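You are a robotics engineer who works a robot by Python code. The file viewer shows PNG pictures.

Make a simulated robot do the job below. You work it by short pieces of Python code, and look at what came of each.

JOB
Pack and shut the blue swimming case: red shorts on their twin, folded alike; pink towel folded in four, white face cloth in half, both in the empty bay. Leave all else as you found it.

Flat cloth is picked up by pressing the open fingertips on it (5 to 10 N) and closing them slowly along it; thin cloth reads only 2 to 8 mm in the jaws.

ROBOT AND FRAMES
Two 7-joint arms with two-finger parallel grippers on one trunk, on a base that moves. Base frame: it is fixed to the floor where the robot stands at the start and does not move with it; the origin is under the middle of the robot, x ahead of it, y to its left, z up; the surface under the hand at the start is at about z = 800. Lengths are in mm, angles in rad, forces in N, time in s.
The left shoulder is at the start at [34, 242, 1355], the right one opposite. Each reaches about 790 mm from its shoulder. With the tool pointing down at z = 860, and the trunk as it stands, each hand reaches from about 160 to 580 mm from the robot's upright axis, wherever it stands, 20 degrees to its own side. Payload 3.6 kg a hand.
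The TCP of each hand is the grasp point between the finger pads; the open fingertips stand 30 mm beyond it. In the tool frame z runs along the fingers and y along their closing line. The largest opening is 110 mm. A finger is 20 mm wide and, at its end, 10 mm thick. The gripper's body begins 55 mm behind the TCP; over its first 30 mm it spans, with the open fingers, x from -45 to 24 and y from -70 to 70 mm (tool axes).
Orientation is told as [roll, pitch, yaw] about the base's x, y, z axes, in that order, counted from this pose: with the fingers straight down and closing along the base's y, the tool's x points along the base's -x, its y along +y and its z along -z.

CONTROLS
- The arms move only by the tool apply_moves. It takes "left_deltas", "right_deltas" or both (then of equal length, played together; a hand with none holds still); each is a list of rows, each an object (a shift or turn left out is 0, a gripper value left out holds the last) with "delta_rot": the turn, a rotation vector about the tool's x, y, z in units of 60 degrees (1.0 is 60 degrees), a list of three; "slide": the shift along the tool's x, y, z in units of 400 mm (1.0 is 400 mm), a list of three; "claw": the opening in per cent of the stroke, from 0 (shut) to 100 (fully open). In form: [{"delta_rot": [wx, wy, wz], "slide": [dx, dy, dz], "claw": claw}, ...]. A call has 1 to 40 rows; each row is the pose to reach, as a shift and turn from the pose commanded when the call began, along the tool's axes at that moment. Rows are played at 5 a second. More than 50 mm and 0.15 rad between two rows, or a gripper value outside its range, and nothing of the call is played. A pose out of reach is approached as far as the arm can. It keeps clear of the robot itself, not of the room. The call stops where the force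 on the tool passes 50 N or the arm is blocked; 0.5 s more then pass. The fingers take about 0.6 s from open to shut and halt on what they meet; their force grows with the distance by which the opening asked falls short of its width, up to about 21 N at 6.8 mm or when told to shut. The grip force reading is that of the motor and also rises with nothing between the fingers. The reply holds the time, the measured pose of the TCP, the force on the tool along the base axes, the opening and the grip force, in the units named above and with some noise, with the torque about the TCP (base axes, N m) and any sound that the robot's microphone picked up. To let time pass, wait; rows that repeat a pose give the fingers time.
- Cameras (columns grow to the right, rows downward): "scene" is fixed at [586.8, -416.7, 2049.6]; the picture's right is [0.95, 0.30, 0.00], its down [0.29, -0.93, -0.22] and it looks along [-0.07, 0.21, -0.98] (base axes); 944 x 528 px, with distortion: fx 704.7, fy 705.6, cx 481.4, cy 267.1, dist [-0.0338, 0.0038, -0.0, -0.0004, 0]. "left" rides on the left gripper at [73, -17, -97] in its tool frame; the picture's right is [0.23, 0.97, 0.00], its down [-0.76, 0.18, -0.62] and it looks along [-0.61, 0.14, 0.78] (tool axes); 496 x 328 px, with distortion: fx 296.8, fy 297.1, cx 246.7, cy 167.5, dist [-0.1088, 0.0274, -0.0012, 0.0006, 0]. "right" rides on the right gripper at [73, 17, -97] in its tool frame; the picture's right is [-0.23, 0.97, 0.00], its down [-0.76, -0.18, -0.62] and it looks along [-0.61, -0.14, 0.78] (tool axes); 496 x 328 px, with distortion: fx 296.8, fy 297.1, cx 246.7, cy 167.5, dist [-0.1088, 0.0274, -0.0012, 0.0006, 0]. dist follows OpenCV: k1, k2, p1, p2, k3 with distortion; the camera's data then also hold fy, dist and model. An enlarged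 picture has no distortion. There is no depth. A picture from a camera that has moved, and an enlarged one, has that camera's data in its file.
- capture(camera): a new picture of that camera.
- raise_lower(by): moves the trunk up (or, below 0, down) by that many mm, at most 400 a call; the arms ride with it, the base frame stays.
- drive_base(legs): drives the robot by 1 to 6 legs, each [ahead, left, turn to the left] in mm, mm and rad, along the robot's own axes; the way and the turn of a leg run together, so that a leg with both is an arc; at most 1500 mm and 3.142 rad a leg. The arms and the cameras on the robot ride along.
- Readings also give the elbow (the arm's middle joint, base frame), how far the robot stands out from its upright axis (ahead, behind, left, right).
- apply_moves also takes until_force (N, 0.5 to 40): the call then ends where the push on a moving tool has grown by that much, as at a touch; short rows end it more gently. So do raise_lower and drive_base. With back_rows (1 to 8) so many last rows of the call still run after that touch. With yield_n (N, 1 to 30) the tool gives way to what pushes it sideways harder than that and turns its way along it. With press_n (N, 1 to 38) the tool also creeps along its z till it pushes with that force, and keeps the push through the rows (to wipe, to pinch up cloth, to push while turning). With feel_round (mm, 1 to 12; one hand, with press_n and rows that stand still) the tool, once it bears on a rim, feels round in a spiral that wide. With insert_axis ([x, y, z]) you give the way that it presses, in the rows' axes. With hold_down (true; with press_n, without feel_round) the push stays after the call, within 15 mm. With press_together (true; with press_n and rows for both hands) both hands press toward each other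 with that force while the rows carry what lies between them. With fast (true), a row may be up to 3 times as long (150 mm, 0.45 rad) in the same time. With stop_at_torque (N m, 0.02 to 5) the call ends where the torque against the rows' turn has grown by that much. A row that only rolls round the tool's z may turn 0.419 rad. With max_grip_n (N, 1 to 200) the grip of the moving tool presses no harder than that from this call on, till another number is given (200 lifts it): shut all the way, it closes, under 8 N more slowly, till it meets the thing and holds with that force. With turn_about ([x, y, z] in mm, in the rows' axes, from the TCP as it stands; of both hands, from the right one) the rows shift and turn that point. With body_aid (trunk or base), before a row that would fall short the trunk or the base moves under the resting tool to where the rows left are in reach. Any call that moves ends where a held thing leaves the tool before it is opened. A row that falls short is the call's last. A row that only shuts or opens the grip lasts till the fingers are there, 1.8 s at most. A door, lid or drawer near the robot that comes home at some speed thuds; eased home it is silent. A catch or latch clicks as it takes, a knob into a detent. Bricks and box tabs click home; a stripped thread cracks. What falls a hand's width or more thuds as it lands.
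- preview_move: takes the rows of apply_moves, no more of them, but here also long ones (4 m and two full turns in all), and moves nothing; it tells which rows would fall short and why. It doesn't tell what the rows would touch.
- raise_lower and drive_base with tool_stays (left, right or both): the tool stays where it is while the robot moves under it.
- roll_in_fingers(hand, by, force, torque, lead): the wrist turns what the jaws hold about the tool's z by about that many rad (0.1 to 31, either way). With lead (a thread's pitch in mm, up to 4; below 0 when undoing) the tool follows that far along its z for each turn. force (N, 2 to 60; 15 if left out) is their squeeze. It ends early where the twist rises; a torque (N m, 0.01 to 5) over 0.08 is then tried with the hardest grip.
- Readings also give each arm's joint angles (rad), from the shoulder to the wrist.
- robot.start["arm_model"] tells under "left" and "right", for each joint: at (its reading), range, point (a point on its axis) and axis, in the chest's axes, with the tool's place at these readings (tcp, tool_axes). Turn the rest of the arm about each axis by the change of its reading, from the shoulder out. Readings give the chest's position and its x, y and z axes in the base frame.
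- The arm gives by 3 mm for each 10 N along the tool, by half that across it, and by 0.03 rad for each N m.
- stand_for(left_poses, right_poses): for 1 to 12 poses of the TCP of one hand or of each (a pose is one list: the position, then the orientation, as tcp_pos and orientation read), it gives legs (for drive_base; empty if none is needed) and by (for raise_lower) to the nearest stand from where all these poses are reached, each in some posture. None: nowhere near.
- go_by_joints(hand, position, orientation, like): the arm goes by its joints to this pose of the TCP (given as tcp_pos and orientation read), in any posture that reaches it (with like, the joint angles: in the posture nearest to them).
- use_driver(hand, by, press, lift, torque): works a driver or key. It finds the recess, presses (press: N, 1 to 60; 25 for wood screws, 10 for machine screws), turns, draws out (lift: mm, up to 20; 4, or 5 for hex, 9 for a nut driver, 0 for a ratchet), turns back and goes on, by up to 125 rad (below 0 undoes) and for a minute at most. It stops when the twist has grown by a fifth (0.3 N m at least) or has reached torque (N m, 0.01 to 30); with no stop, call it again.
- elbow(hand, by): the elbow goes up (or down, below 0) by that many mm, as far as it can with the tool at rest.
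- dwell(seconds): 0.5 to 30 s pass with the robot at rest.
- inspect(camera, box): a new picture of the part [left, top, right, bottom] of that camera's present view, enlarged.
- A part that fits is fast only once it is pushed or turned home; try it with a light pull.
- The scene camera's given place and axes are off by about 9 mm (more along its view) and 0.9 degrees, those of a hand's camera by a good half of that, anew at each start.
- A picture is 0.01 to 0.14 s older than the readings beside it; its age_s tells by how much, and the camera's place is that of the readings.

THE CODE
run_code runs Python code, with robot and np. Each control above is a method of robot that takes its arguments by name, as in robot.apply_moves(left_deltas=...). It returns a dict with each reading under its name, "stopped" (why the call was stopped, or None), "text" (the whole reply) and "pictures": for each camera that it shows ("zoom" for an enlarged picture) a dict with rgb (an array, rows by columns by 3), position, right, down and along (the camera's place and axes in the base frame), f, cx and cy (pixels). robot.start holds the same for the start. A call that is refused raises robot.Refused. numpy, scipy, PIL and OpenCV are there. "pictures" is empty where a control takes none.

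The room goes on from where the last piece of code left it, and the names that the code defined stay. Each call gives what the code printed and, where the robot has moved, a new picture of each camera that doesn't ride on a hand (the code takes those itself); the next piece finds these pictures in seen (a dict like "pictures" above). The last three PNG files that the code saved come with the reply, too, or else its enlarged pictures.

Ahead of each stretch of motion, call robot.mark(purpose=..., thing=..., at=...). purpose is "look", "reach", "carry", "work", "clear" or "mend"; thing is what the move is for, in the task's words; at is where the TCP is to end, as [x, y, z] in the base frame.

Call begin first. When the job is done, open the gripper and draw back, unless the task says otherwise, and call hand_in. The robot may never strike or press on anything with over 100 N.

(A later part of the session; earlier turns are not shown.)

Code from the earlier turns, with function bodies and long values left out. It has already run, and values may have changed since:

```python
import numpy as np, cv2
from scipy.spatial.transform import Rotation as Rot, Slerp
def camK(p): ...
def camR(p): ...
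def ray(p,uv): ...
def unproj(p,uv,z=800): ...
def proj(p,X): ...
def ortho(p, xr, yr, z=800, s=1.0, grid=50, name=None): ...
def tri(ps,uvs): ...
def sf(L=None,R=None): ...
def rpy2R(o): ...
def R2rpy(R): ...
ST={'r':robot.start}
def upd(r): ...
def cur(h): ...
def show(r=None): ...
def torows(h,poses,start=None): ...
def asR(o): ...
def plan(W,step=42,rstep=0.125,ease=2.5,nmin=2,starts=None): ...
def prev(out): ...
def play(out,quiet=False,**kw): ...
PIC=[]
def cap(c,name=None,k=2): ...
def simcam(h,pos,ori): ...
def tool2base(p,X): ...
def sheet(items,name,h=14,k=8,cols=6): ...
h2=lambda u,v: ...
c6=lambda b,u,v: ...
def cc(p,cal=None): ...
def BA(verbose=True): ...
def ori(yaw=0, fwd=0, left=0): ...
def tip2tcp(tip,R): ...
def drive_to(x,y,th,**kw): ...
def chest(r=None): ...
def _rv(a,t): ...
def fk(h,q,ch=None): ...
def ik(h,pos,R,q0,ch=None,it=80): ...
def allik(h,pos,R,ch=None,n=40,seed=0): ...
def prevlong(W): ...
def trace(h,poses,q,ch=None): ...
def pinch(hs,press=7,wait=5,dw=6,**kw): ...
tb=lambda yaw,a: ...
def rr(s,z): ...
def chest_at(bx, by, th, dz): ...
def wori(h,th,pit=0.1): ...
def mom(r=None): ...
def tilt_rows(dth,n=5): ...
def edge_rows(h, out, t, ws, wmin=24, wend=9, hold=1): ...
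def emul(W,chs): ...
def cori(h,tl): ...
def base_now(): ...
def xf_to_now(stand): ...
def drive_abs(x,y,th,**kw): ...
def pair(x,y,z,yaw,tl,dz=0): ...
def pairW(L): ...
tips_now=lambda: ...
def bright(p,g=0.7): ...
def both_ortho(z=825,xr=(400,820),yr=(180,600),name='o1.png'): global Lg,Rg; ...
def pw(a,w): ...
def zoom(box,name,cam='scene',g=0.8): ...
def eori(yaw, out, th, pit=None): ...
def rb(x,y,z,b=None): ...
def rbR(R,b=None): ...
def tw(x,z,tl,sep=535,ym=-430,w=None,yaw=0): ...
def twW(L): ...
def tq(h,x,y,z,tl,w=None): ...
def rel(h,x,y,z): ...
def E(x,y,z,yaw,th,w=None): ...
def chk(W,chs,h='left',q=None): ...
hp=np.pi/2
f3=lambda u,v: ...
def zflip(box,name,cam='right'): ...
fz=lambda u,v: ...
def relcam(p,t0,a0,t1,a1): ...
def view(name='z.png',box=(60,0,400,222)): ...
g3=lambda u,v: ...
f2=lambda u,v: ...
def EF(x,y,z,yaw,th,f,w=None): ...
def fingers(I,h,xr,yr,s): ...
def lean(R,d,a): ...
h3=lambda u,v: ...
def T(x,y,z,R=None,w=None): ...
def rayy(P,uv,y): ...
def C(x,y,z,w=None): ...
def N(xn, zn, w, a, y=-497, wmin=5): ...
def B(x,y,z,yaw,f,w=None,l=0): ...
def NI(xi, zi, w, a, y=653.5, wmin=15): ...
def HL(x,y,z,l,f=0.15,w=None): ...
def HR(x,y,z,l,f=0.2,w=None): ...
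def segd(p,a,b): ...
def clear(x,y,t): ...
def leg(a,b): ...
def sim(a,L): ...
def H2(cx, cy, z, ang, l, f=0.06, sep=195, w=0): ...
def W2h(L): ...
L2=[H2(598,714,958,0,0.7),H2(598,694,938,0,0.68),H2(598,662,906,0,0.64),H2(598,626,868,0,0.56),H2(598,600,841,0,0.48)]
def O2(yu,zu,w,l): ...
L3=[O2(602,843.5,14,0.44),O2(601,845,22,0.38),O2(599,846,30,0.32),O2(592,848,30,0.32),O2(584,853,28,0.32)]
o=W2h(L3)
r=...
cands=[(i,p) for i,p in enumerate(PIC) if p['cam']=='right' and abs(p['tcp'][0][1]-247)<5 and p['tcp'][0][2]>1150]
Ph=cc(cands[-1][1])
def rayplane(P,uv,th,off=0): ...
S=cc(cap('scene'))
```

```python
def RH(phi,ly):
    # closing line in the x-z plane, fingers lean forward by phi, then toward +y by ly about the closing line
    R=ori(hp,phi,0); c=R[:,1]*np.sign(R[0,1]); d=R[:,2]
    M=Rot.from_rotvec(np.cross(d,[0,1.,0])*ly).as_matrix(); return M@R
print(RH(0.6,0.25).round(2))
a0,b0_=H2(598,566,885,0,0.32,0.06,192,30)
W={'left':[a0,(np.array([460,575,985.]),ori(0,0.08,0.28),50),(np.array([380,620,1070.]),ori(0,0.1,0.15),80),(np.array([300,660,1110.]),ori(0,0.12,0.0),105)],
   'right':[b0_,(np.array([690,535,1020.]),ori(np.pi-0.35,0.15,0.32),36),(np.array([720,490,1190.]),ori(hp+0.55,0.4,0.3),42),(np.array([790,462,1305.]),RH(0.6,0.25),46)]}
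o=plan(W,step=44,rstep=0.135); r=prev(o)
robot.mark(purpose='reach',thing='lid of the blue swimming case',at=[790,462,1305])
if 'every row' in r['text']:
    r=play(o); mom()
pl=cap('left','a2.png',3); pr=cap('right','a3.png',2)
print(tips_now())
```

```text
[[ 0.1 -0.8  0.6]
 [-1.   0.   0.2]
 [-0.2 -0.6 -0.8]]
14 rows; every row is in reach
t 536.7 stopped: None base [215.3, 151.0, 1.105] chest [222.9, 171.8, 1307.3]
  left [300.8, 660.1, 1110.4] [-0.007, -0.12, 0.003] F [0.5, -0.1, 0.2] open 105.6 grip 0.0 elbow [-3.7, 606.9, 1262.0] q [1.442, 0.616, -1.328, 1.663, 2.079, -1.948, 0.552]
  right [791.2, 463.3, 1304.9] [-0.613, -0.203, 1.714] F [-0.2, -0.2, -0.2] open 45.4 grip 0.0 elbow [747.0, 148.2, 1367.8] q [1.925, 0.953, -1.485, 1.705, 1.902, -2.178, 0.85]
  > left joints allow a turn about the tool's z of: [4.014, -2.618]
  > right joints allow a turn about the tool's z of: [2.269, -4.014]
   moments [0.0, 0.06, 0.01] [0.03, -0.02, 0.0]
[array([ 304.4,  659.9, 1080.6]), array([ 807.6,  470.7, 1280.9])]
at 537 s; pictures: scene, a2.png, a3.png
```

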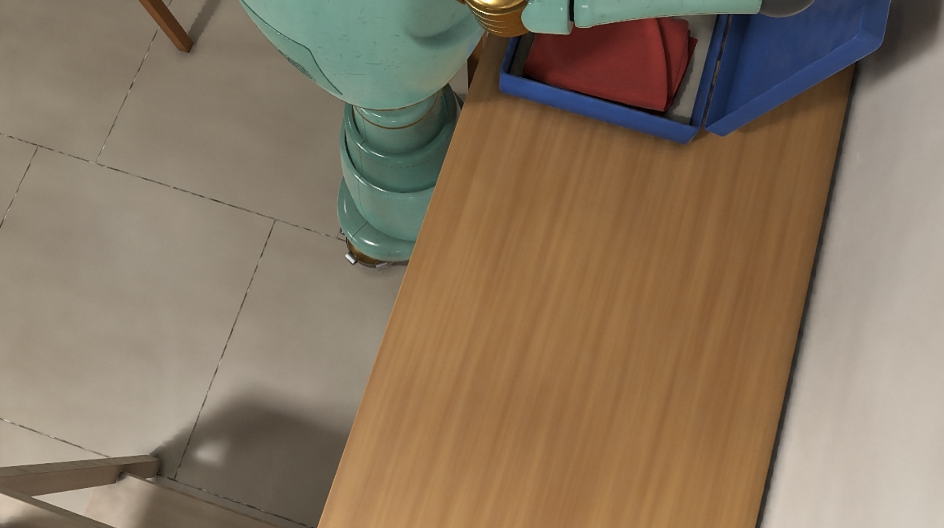

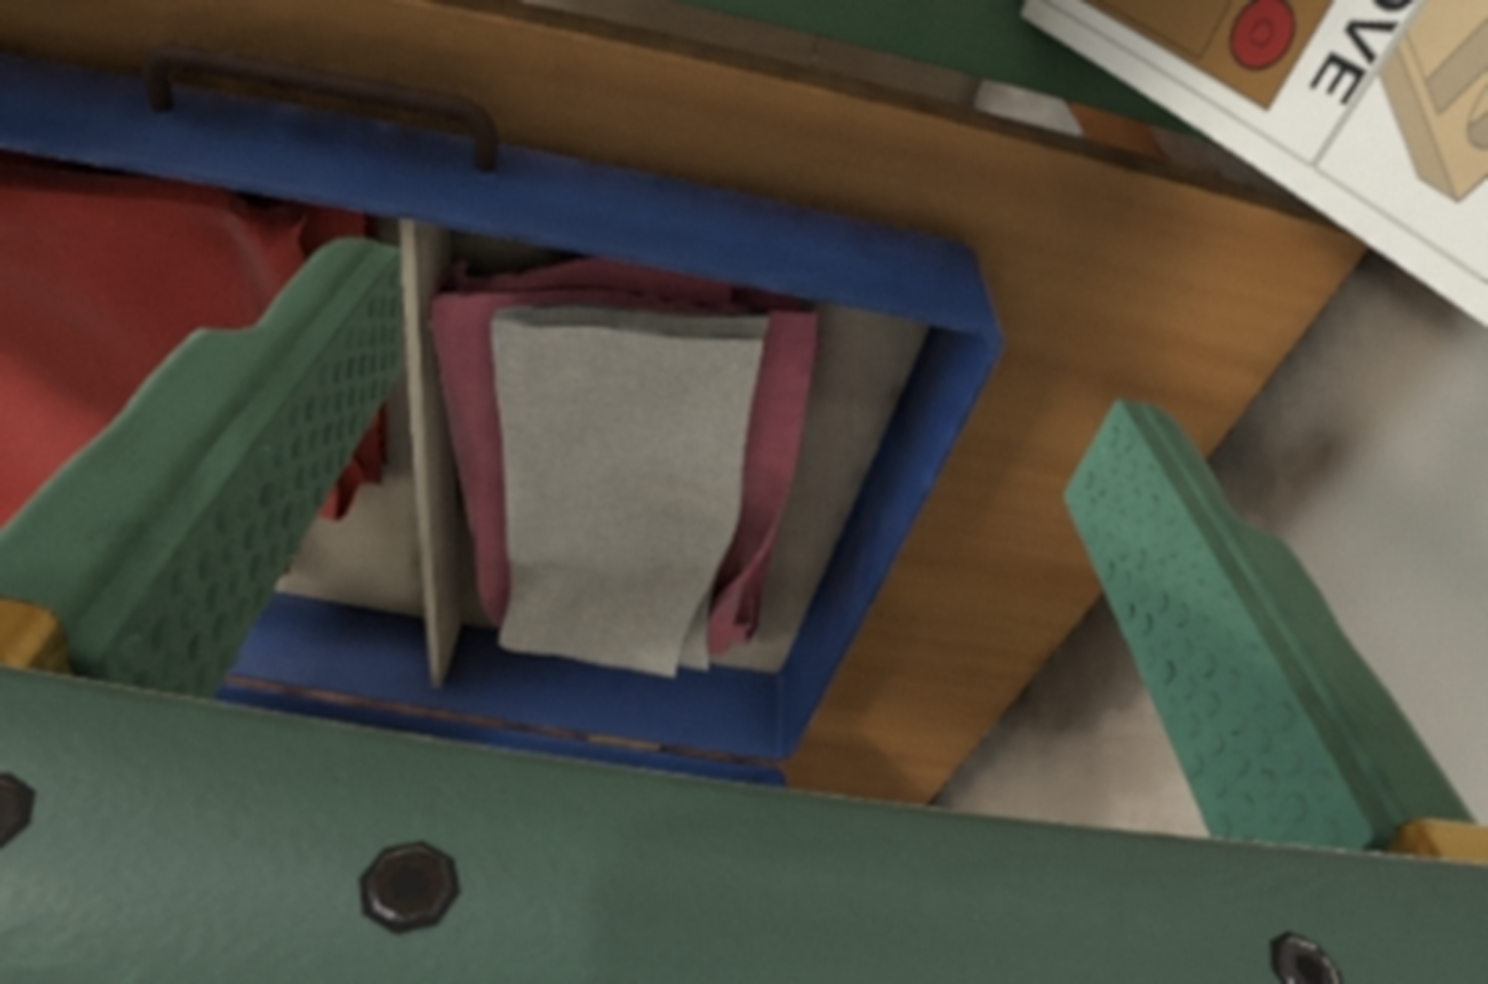

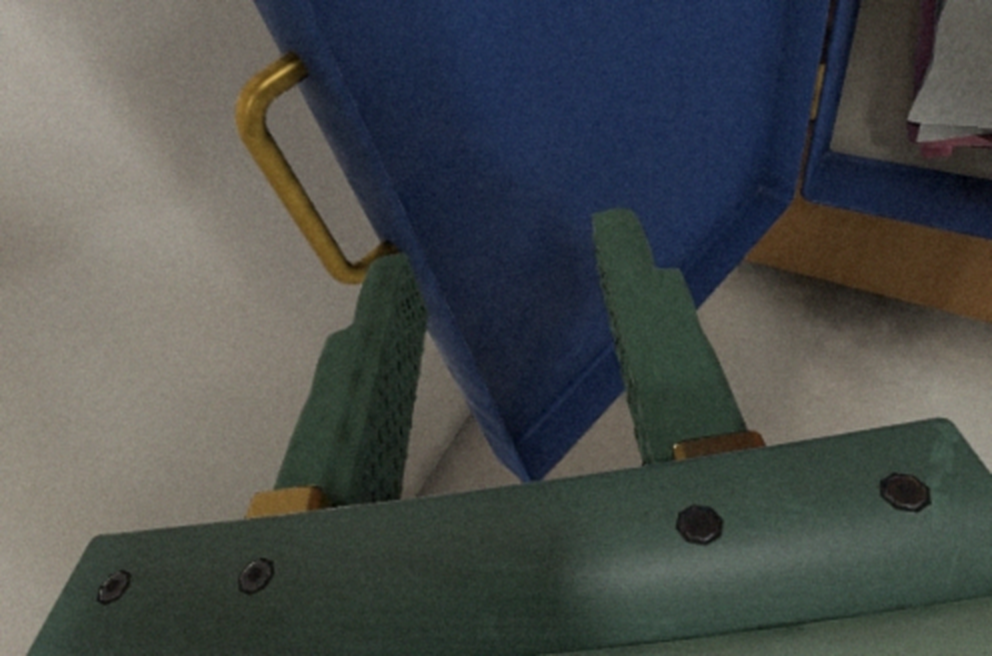

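```python
Zh=zoom([100,10,250,160],'a1.png','right')
Rc=cc(pr)
print('near bend',tri([Rc,Ph],[h2(250,105),g3(1442,124)]))
print('near foot',tri([Rc,Ph],[h2(300,67),g3(1432,170)]))
def ray_line(P,uv,x):
    v=ray(P,[uv])[0]; o_=np.array(P['position']); return (o_+v*(x-o_[0])/v[0]).round(1)
for x in (900,910,920):
    print(x,[ray_line(Rc,h2(*uv),x).tolist() for uv in [(252,130),(300,205),(340,268),(348,275),(388,250)]],ray_line(Ph,g3(1390,122),x))
print('lid far top corner',[rayy(Rc,h2(528,482),y) for y in (772,780)])
print('hinge',[unproj(Rc,[h2(*uv)],873).round(1).tolist() for uv in [(822,68),(815,118)]])
Lc=cc(pl)
print('hinge L',[unproj(Lc,[h3(*uv)],873).round(1).tolist() for uv in [(590,738),(660,748)]])
print('hinge tri',tri([Rc,Lc],[h2(822,66),h3(588,738)]),tri([Rc,Lc],[h2(815,119),h3(660,748)]))
print('dark handle',[unproj(Lc,[h3(*uv)],835).round(1).tolist() for uv in [(160,60),(480,115),(162,110),(486,168)]])
print('front rim',[unproj(Lc,[h3(*uv)],872).round(1).tolist() for uv in [(100,160),(500,235),(900,315),(1000,345)]])
```

```text
near bend (array([ 917. ,  454.8, 1258.1]), [np.float64(3.3427293257306814), np.float64(3.3427293257305744)])
near foot (array([ 910.9,  451.4, 1238.7]), [np.float64(1.5515238910484077), np.float64(1.551523891048641)])
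900 [[900.0, 450.1, 1274.0], [900.0, 481.8, 1273.1], [900.0, 514.9, 1272.5], [900.0, 520.5, 1271.0], [900.0, 528.5, 1248.5]] [ 900.   468.7 1256.7]
910 [[910.0, 455.2, 1268.8], [910.0, 488.9, 1267.8], [910.0, 524.0, 1267.1], [910.0, 529.9, 1265.6], [910.0, 538.4, 1241.8]] [ 910.   479.3 1257.1]
920 [[920.0, 460.4, 1263.5], [920.0, 496.0, 1262.6], [920.0, 533.1, 1261.8], [920.0, 539.4, 1260.2], [920.0, 548.3, 1235.0]] [ 920.   489.9 1257.5]
lid far top corner [array([ 883.8,  772. , 1242.1]), array([ 886.7,  780. , 1239.8])]
hinge [[[790.6, 647.5, 873.0]], [[788.2, 693.8, 873.0]]]
hinge L [[[788.4, 651.0, 873.0]], [[787.4, 700.4, 873.0]]]
hinge tri (array([791.5, 648.6, 870.7]), [np.float64(1.3053847348102063), np.float64(1.3053847348102723)]) (array([788.9, 698.9, 870.7]), [np.float64(2.1682334541337145), np.float64(2.1682334541335897)])
dark handle [[[388.6, 427.8, 835.0]], [[385.0, 558.0, 835.0]], [[409.9, 424.4, 835.0]], [[407.2, 561.3, 835.0]]]
front rim [[[416.4, 417.4, 872.0]], [[415.0, 576.4, 872.0]], [[412.1, 740.2, 872.0]], [[415.3, 786.2, 872.0]]]
at 537 s; pictures: a1.png
```

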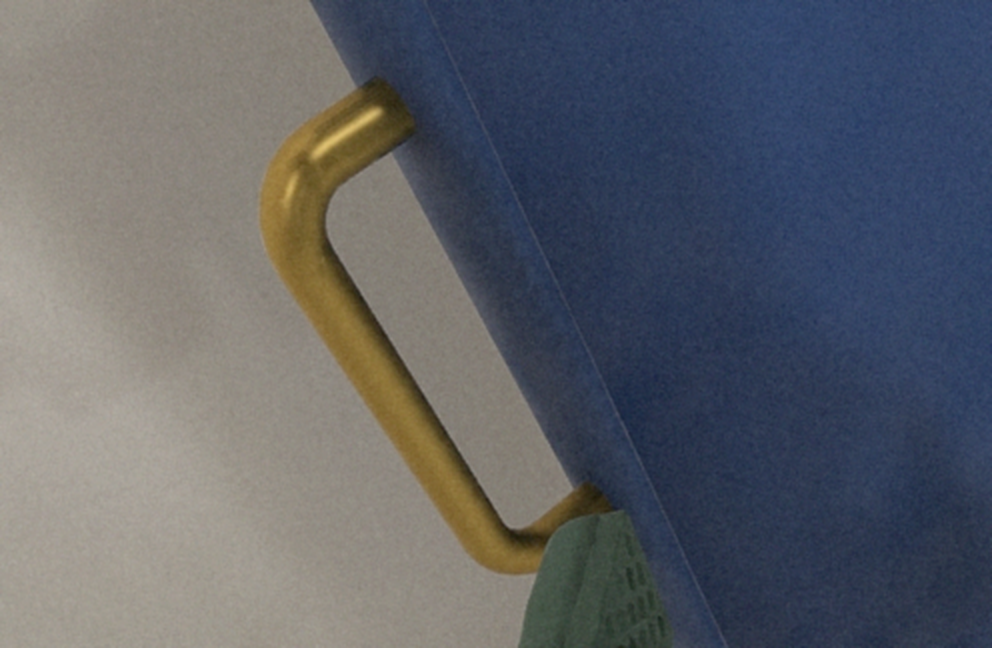

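```python
HG=np.array([790.,871.]); RAD=411.; 
def bar(a,rad=None,hg=None):
    rad=RAD if rad is None else rad; hg=HG if hg is None else hg
    return np.array([hg[0]-rad*np.cos(a),494,hg[1]+rad*np.sin(a)])
A0=np.arctan2(1262-871,790-917); print(np.degrees(A0),bar(A0))
def G(a,phi,ly=0.15,back=0,w=None,rad=None,hg=None):
    R=RH(phi,ly); return (bar(a,rad,hg)-(20+back)*R[:,2],R,w)
As=np.radians([108,95,80,65,50,35,20,10,3.8])
for ph1 in (0.45,0.6):
    prevlong({'right':[G(A0,0.48,back=40)[:2]]+[G(a,np.interp(a,[0,A0],[ph1,0.48]))[:2] for a in As]})
W=[(np.array([850,482,1325.]),RH(0.52,0.18),32),G(A0,0.48,back=30,w=26)]
o=plan({'right':W},step=30); r=prev(o)
robot.mark(purpose='reach',thing='lid of the blue swimming case',at=[float(a) for a in G(A0,0.48)[0].round(0)])
if 'every row' in r['text']:
    r=play(o); mom()
pr2=cap('right','a3.png',2)
Zh=zoom([170,40,330,146],'a1.png','right')
```

```text
107.994220750161 [ 917.   494.  1261.9]
every row is in reach
every row is in reach
6 rows; every row is in reach
t 538.3 stopped: None base [215.3, 151.0, 1.105] chest [222.9, 171.9, 1307.3]
  left [300.8, 660.1, 1110.4] [-0.007, -0.12, 0.003] F [0.4, -0.2, 0.3] open 105.6 grip 0.1 elbow [-3.7, 606.9, 1262.0] q [1.442, 0.616, -1.328, 1.663, 2.077, -1.948, 0.552]
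  right [894.0, 485.7, 1305.4] [-0.482, -0.138, 1.635] F [-0.4, -0.2, -0.1] open 27.1 grip 0.0 elbow [732.1, 197.8, 1367.0] q [1.864, 0.789, -1.393, 1.068, 1.817, -2.075, 0.387]
  > right joints allow a turn about the tool's z of: [2.618, -3.316]
   moments [0.01, 0.06, 0.02] [0.04, -0.04, 0.01]
at 538 s; pictures: scene, a3.png, a1.png
```

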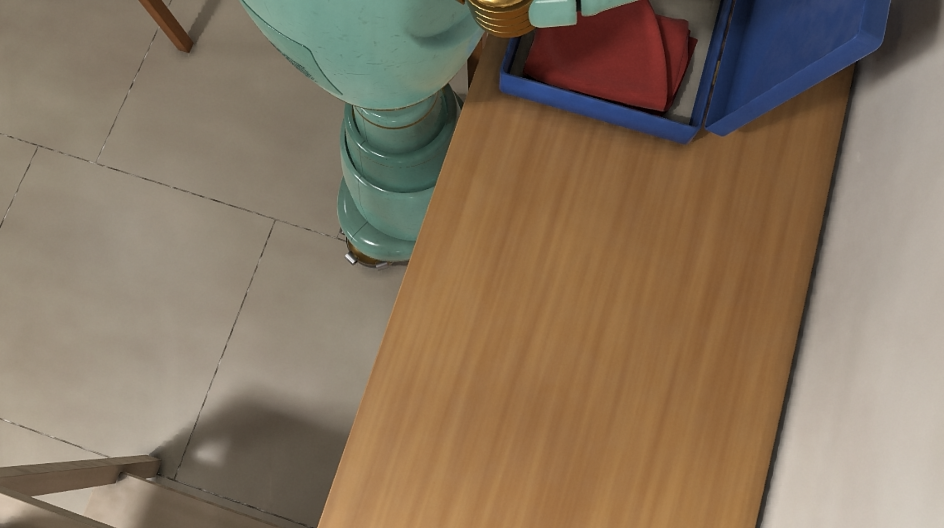

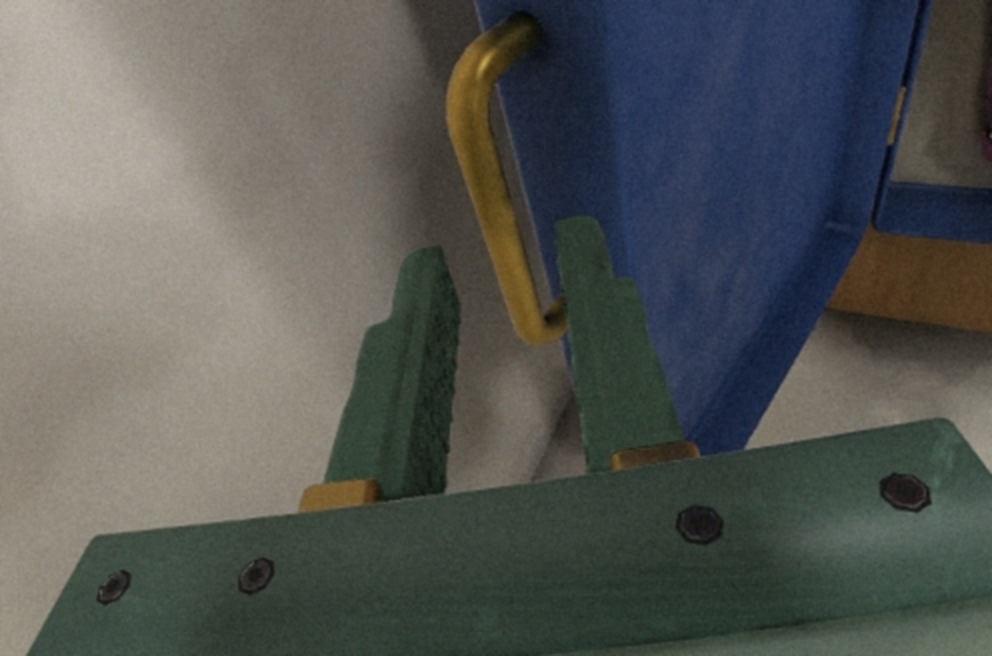

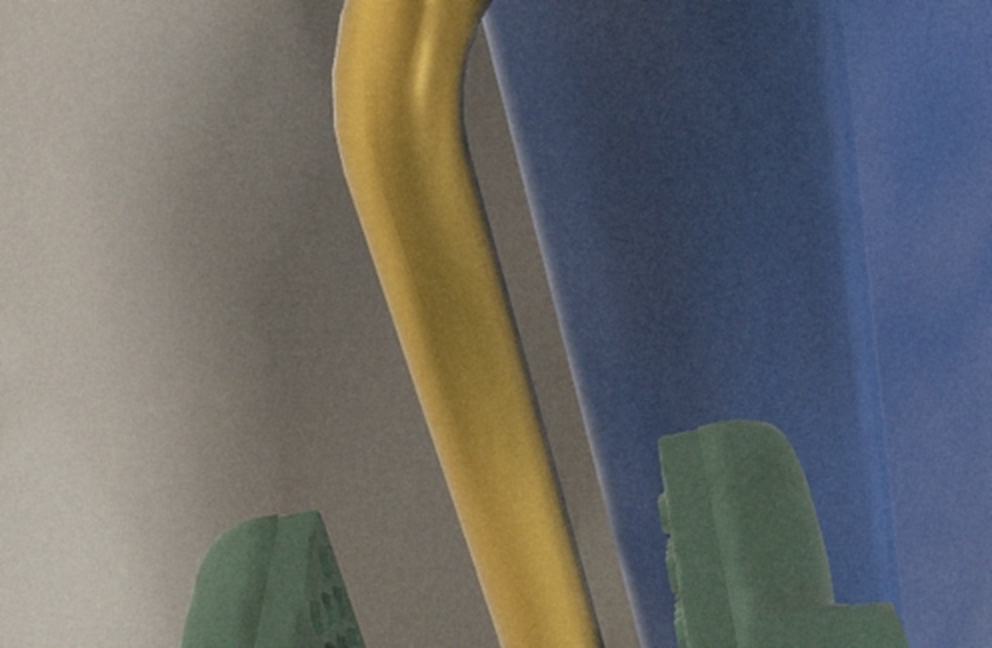

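```python
def plane(P,uvs):
    v=ray(P,uvs); n=np.cross(v[0],v[1]); n/=np.linalg.norm(n); return n,n@np.array(P['position'])
Z1=cc(zoom([170,40,330,146],'a1.png','right')); R2=cc(pr2)
n1,d1=plane(R2,[h2(474,140),h2(526,310)])
n2,d2=plane(Rc,[h2(266,152),h2(330,258)])
for y in (465,495,525):
    print(y,np.linalg.solve(np.array([n1,n2,[0,1,0]]),[d1,d2,y]).round(1))
print('foot',tri([R2,Rc],[h2(527,33),h2(300,67)]),'far bend',tri([R2,Rc],[h2(538,332),h2(349,274)]))
print('hinge',tri([R2,Rc,Lc],[h2(903,88),h2(822,66),h3(588,738)]),tri([R2,Rc,Lc],[h2(891,143),h2(815,119),h3(660,748)]))
```

```text
465 [ 917.2  465.  1264.7]
495 [ 916.1  495.  1265.4]
525 [ 914.9  525.  1266.1]
foot (array([ 910.1,  449.7, 1240.6]), [np.float64(0.06700601776942473), np.float64(0.06700601776949232)]) far bend (array([ 914.9,  535.4, 1262.7]), [np.float64(0.7181751262796581), np.float64(0.7181751262796995)])
hinge (array([790.3, 648.3, 871.5]), [np.float64(1.1150821362940986), np.float64(1.668988416444271), np.float64(1.4573852877751368)]) (array([788.4, 698.2, 870.7]), [np.float64(1.253170121257437), np.float64(1.5883808633694216), np.float64(2.786049941747106)])
at 538 s; pictures: a1.png
```

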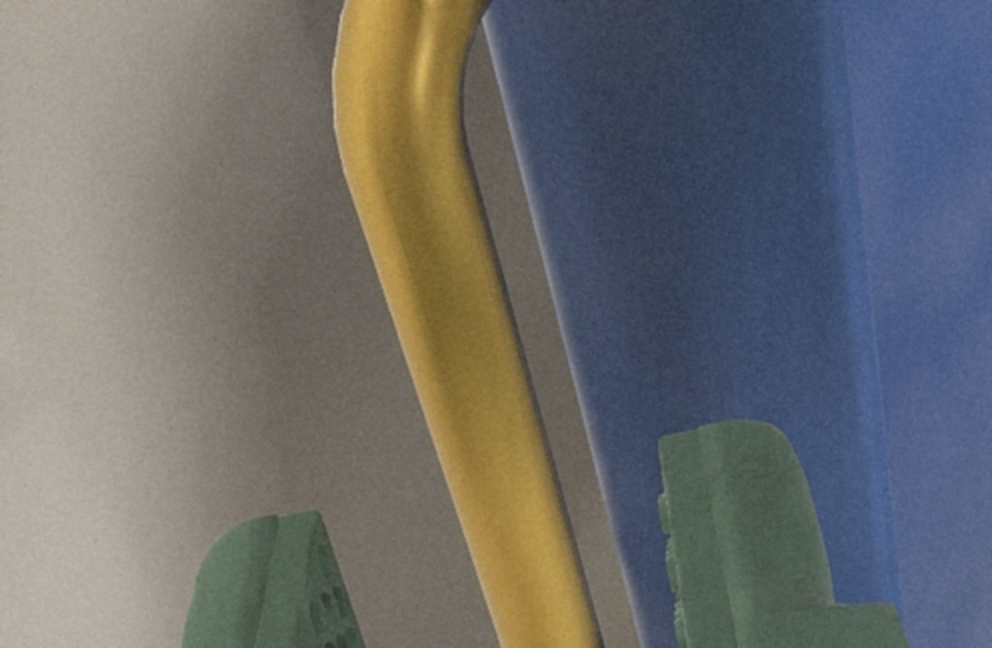

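```python
HG=np.array([792.5,871.]); RAD=float(np.hypot(916-HG[0],1265-HG[1])); A0=np.arctan2(1265-HG[1],HG[0]-916)
def bar(a,rad=None,hg=None):
    rad=RAD if rad is None else rad; hg=HG if hg is None else hg
    x=hg[0]-rad*np.cos(a); return np.array([x,494+0.018*(x-916),hg[1]+rad*np.sin(a)])
Rz=Rot.from_rotvec([0,0,0.02]).as_matrix()
def G(a,phi,ly=0.15,back=0,w=None,rad=None,hg=None):
    R=Rz@RH(phi,ly); return (bar(a,rad,hg)-(19+back)*R[:,2],R,w)
rows=[G(A0,0.48,back=b,w=w) for b,w in [(24,26),(16,26),(9,25),(3,24),(0,23)]]
r=play({'right':rows},until_force=6)
if not r['stopped']:
    g=G(A0,0.48)
    r=play({'right':[(g[0],g[1],w) for w in [16,0,0]]},max_grip_n=10); mom()
pr2=cap('right','a3.png',2)
```

```text
t 539.9 stopped: None base [215.4, 151.0, 1.105] chest [222.8, 172.0, 1307.3]
  left [300.7, 660.3, 1110.3] [-0.007, -0.12, 0.003] F [0.5, -0.1, 0.4] open 105.6 grip 0.0 elbow [-3.7, 606.9, 1262.0] q [1.442, 0.616, -1.328, 1.663, 2.079, -1.948, 0.552]
  right [907.1, 491.5, 1281.9] [-0.482, -0.129, 1.66] F [0.3, -0.1, 0.4] open 23.9 grip 0.0 elbow [731.9, 203.0, 1355.0] q [1.813, 0.78, -1.381, 1.019, 1.751, -1.988, 0.29]
  > right joints allow a turn about the tool's z of: [2.793, -3.316]
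t 541.2 stopped: None base [215.3, 151.1, 1.105] chest [222.5, 172.0, 1307.3]
  left [300.5, 660.3, 1110.4] [-0.007, -0.12, 0.003] F [0.5, -0.1, 0.2] open 105.6 grip 0.1 elbow [-3.7, 606.9, 1262.0] q [1.442, 0.616, -1.328, 1.663, 2.079, -1.948, 0.552]
  right [907.0, 491.2, 1280.7] [-0.485, -0.131, 1.657] F [-2.8, -0.3, 0.3] open 10.1 grip 12.2 elbow [731.9, 202.0, 1354.9] q [1.81, 0.784, -1.381, 1.026, 1.747, -1.986, 0.297]
  > right joints allow a turn about the tool's z of: [2.793, -3.316]
   moments [0.0, 0.07, 0.01] [0.16, 0.04, -0.11]
at 541 s; pictures: scene, a3.png
```

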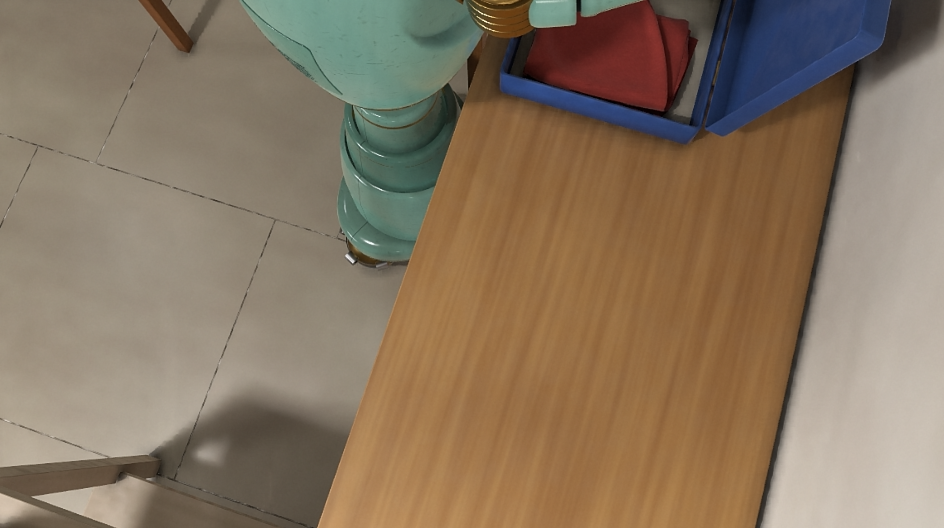

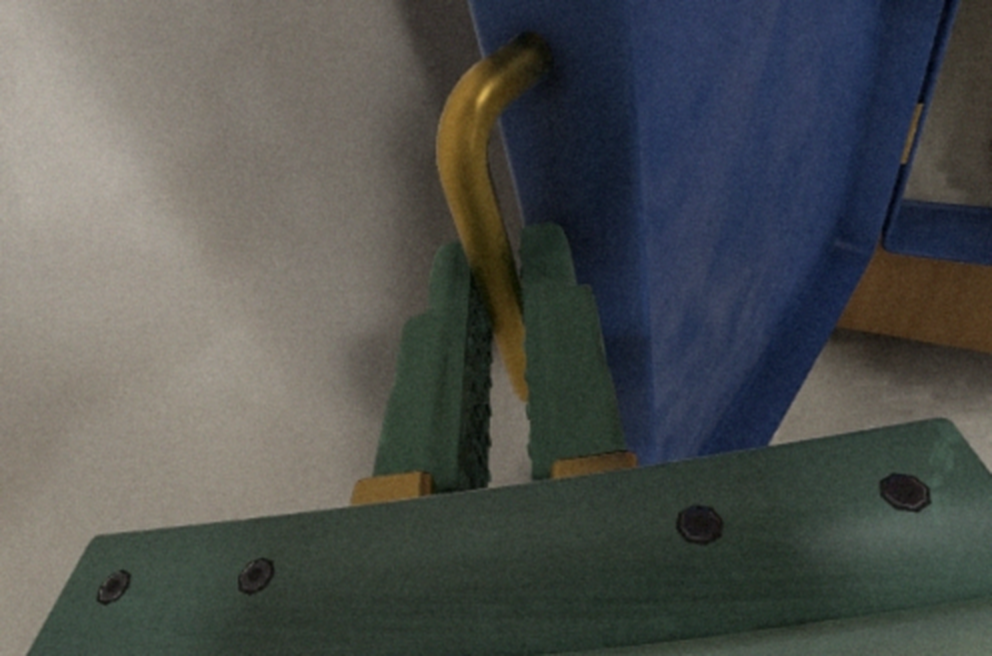

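```python
def phi_of(a): return float(np.interp(a,[0,A0],[0.6,0.48]))
def arc(a0,a1,step_deg=4.2,rad0=None,rad1=None,ease=2.5):
    S=abs(np.degrees(a1-a0))/step_deg; n=int(np.ceil(S))
    while True:
        k=np.arange(n); v=np.minimum(1,np.minimum(k+1,n-k)/ease)
        if v.sum()>=S: break
        n+=1
    s=np.cumsum(v)/v.sum(); r0=RAD if rad0 is None else rad0; r1=r0 if rad1 is None else rad1
    return [G(a0+(a1-a0)*t,phi_of(a0+(a1-a0)*t),rad=r0+(r1-r0)*t) for t in s]
def forces(a):
    F=np.array(ST['r']['right_ft_force']); u=np.array([-np.cos(a),0,np.sin(a)]); t=np.array([-np.sin(a),0,-np.cos(a)])
    print('radial',round(F@u,1),'closing dir',round(F@t,1),'y',F[1],'open',ST['r']['right_opening'])
a1=np.radians(68)
rows=arc(A0,a1); r=prev({'right':rows})
robot.mark(purpose='work',thing='lid of the blue swimming case',at=[float(a) for a in G(np.radians(3.8),0.6)[0].round(0)])
if 'every row' in r['text']:
    r=play({'right':rows}); mom(); forces(a1)
pr2=cap('right','a3.png',2)
```

```text
11 rows; every row is in reach
t 544.0 stopped: None base [215.4, 151.0, 1.105] chest [224.0, 172.8, 1307.4]
  left [301.7, 660.6, 1110.0] [-0.007, -0.118, 0.003] F [0.5, 0.0, 0.2] open 105.6 grip 0.0 elbow [-3.7, 606.9, 1262.0] q [1.442, 0.616, -1.328, 1.663, 2.079, -1.948, 0.552]
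  right [630.8, 485.1, 1269.2] [-0.529, -0.131, 1.667] F [2.3, 1.8, -7.3] open 10.1 grip 11.1 elbow [705.1, 219.0, 1419.0] q [2.089, 0.658, -1.733, 1.873, 2.238, -2.238, 1.4]
  > right joints allow a turn about the tool's z of: [2.094, -4.712]
   moments [-0.01, 0.08, 0.01] [0.25, 0.0, -0.15]
radial -7.6 closing dir 0.6 y 1.8 open 10.1
at 544 s; pictures: scene, a3.png
```

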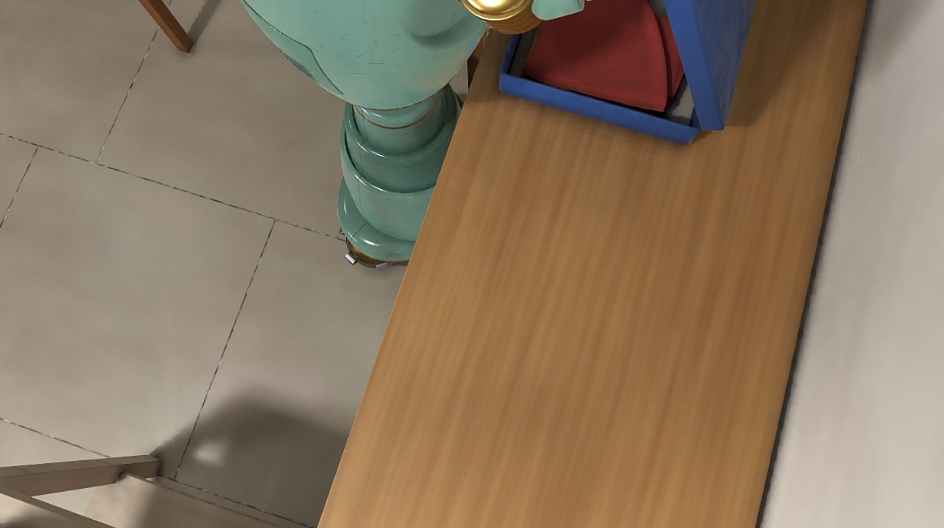

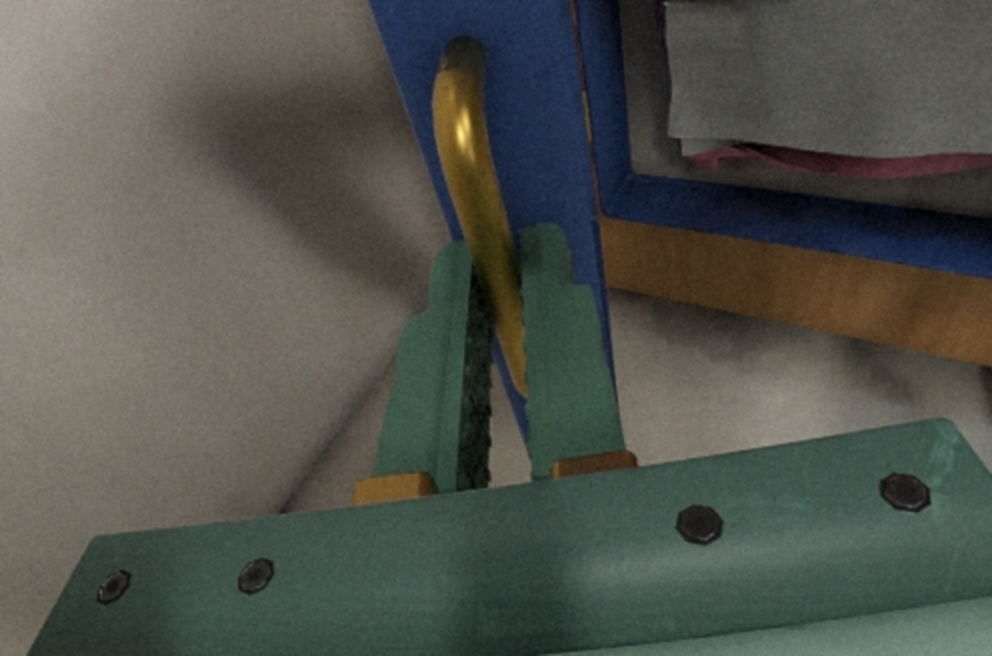

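```python
a2=np.radians(28)
rows=arc(a1,a2,rad0=RAD-2.7,rad1=RAD-4.5); r=prev({'right':rows})
if 'every row' in r['text']:
    r=play({'right':rows}); mom(); forces(a2)
pr2=cap('right','a3.png',2); pl=cap('left','a2.png',2)
```

```text
12 rows; every row is in reach
t 546.7 stopped: None base [215.4, 151.1, 1.105] chest [222.6, 172.8, 1309.0]
  left [300.5, 661.2, 1110.1] [-0.007, -0.12, 0.003] F [0.3, 0.2, 0.1] open 105.6 grip 0.0 elbow [-3.9, 606.9, 1263.0] q [1.438, 0.614, -1.328, 1.662, 2.073, -1.944, 0.55]
  right [421.3, 481.9, 1079.4] [-0.576, -0.134, 1.681] F [1.0, 5.6, -2.8] open 9.9 grip 10.7 elbow [571.9, 364.2, 1353.8] q [1.815, 0.035, -1.962, 1.909, 2.033, -2.056, 2.03]
  > right joints allow a turn about the tool's z of: [1.396, -5.411]
   moments [-0.03, 0.04, 0.01] [0.25, -0.05, -0.01]
radial -2.2 closing dir 2.0 y 5.6 open 9.9
at 547 s; pictures: scene, a3.png, a2.png
```

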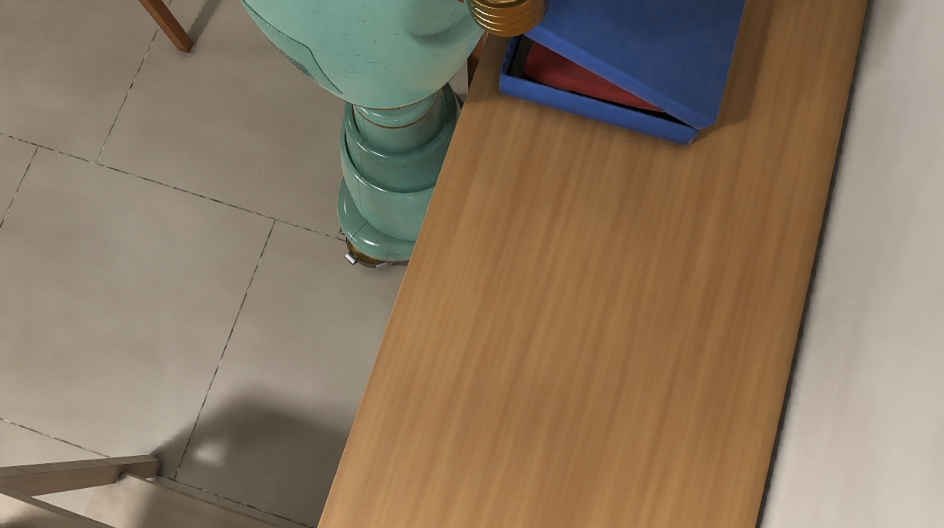

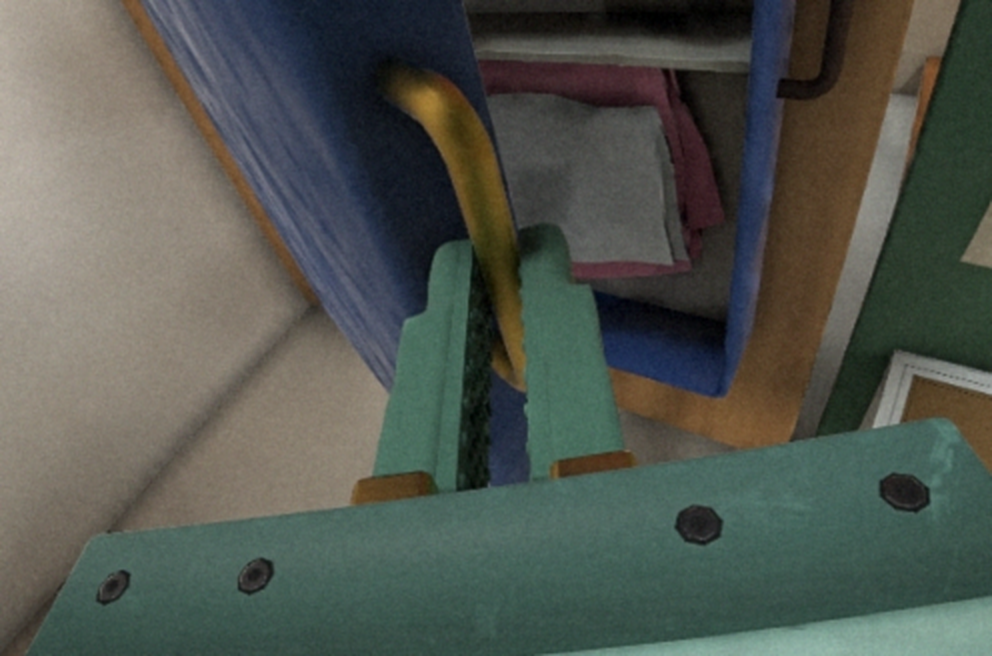

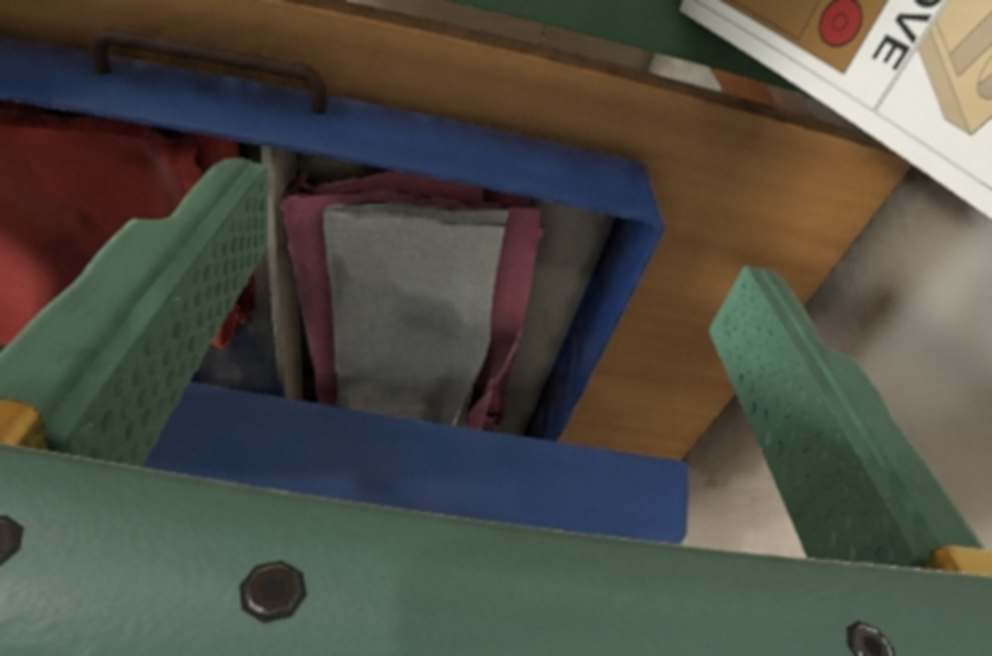

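```python
a3=np.radians(6.2)
sh=lambda rows,dy:[(p+[0,dy,0],R,w) for p,R,w in rows]
rows=sh(arc(a2,a3,step_deg=3.6,rad0=RAD-5,rad1=RAD-5.3),3.2); r=prev({'right':rows})
if 'every row' in r['text']:
    r=play({'right':rows},quiet=True); forces(a3)
    if not r['stopped']:
        rows=sh([G(a,phi_of(a),rad=RAD-5.3) for a in np.radians(np.arange(5.7,2.0,-0.45))],3.2)
        r=play({'right':rows},until_force=4.5); mom(); forces(np.radians(3.8))
p,R=cur('right'); print('bar at',p+19*R[:,2])
pr2=cap('right','a3.png',2); pl=cap('left','a2.png',3)
```

```text
8 rows; every row is in reach
radial -2.3 closing dir 2.1 y -0.5 open 9.9
t 549.8 stopped: stopped in row 4 (right hand): the force on the tool changed by as much as was asked; the commanded pose now lies on the row's line, as far along as the tool got base [215.3, 151.0, 1.105] chest [223.5, 171.6, 1307.2]
  left [300.8, 659.9, 1110.7] [-0.007, -0.119, 0.003] F [0.5, -0.1, 0.2] open 105.6 grip 0.0 elbow [-4.1, 607.1, 1262.1] q [1.443, 0.616, -1.328, 1.663, 2.079, -1.948, 0.553]
  right [376.6, 482.9, 924.7] [-0.595, -0.119, 1.674] F [2.5, -3.1, -3.1] open 9.9 grip 11.0 elbow [508.1, 379.0, 1232.1] q [1.435, -0.18, -2.142, 1.552, 1.731, -1.946, 2.014]
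  > right joints allow a turn about the tool's z of: [1.047, -5.061]
  > stopped in row 4 (right hand): the force on the tool changed by as much as was asked; the commanded pose now lies on the row's line, as far along as the tool got
   moments [0.0, 0.08, 0.01] [0.01, -0.07, -0.04]
radial -2.7 closing dir 2.9 y -3.1 open 9.9
bar at [387.  485.9 909.1]
at 550 s; pictures: scene, a3.png, a2.png
```

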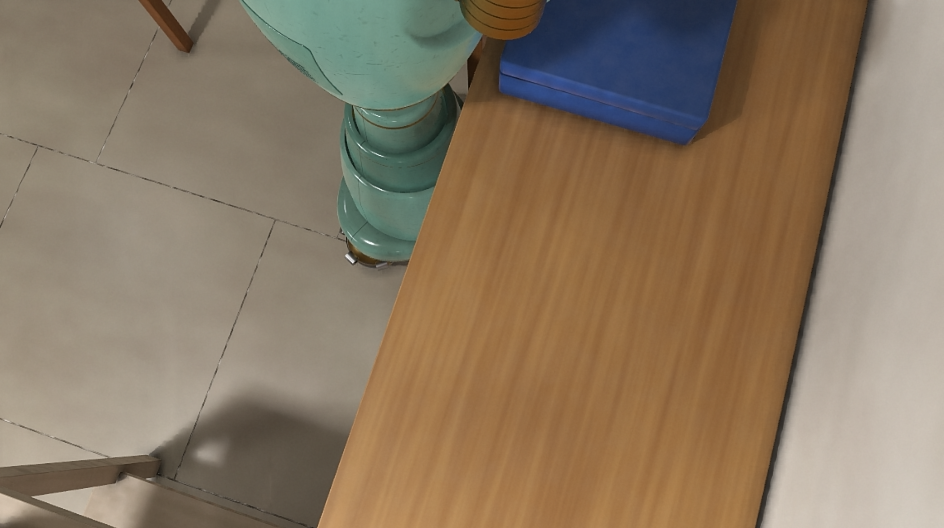

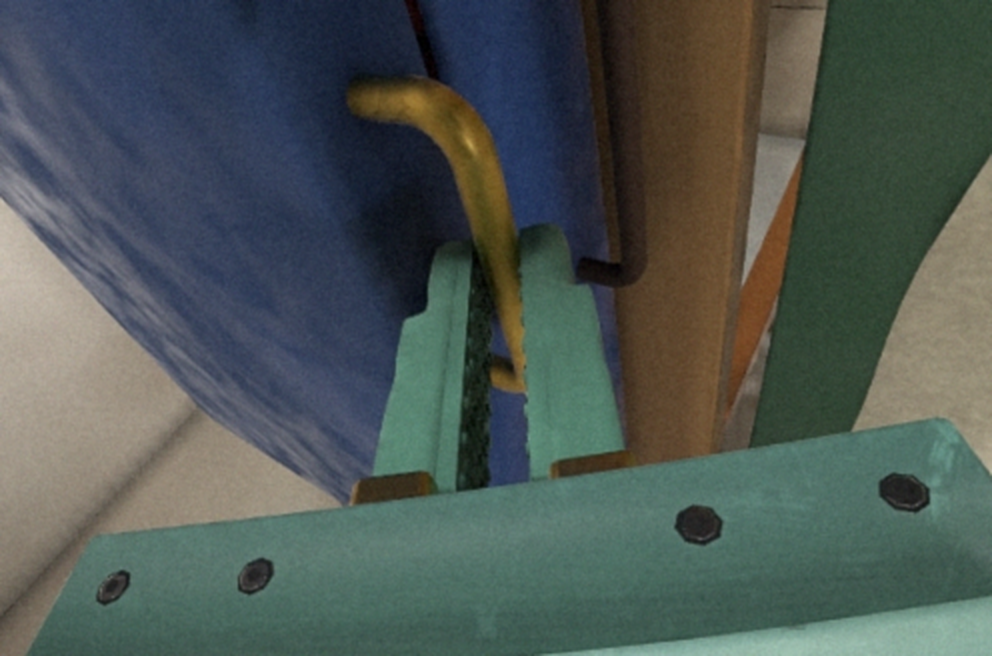

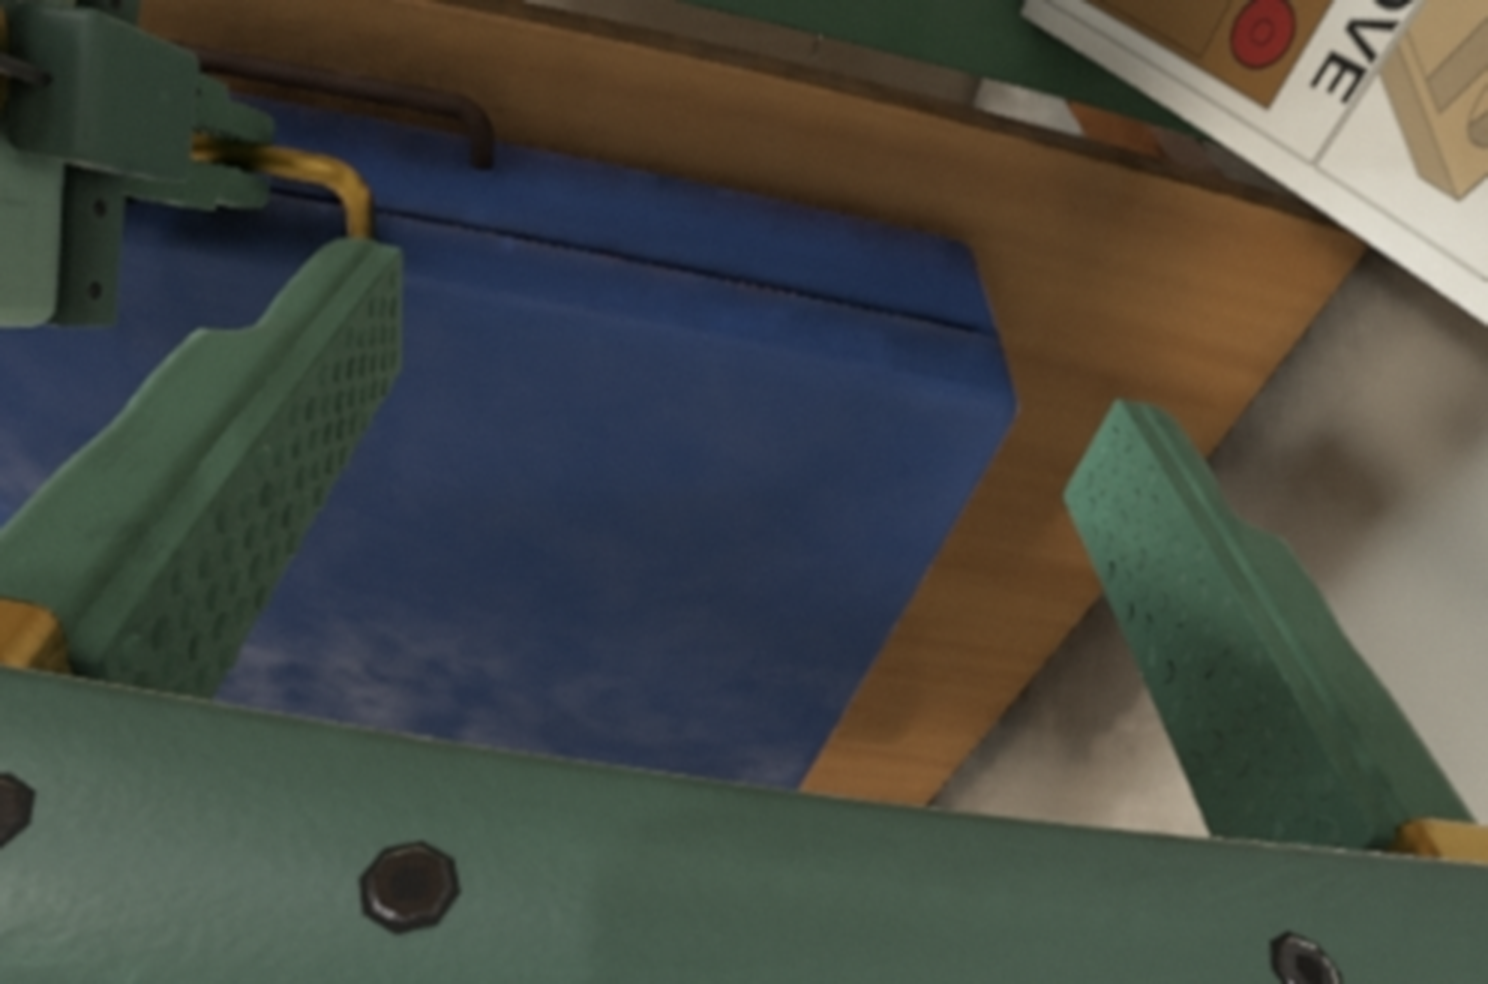

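```python
p,R=cur('right')
rows=[(p+[0.6,-1.5,-dz],R,None) for dz in np.arange(1.5,17,1.5)]
r=play({'right':rows},until_force=11); mom(); forces(np.radians(3.8))
p,R=cur('right'); print('bar at',p+19*R[:,2])
Z=zoom([100,20,360,192],'a2.png','left')
z1=zoom([480,20,760,170],'a0.png','scene')
```

```text
t 552.2 stopped: stopped in row 9 (right hand): the force on the tool changed by as much as was asked; the commanded pose now lies on the row's line, as far along as the tool got base [215.4, 151.0, 1.105] chest [223.3, 171.6, 1307.0]
  left [300.7, 659.9, 1110.7] [-0.007, -0.12, 0.004] F [0.5, -0.1, 0.2] open 105.6 grip 0.2 elbow [-4.1, 607.1, 1262.1] q [1.443, 0.616, -1.328, 1.663, 2.079, -1.948, 0.553]
  right [376.0, 483.3, 917.5] [-0.597, -0.12, 1.677] F [2.7, -1.0, -0.8] open 9.9 grip 11.2 elbow [512.0, 373.1, 1213.9] q [1.375, -0.159, -2.103, 1.534, 1.695, -2.005, 2.018]
  > right joints allow a turn about the tool's z of: [1.047, -5.061]
  > stopped in row 9 (right hand): the force on the tool changed by as much as was asked; the commanded pose now lies on the row's line, as far along as the tool got
   moments [0.0, 0.08, 0.02] [0.02, -0.09, -0.04]
radial -2.7 closing dir 0.6 y -1.0 open 9.9
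bar at [386.4 486.3 901.9]
at 552 s; pictures: scene, a2.png, a0.png
```

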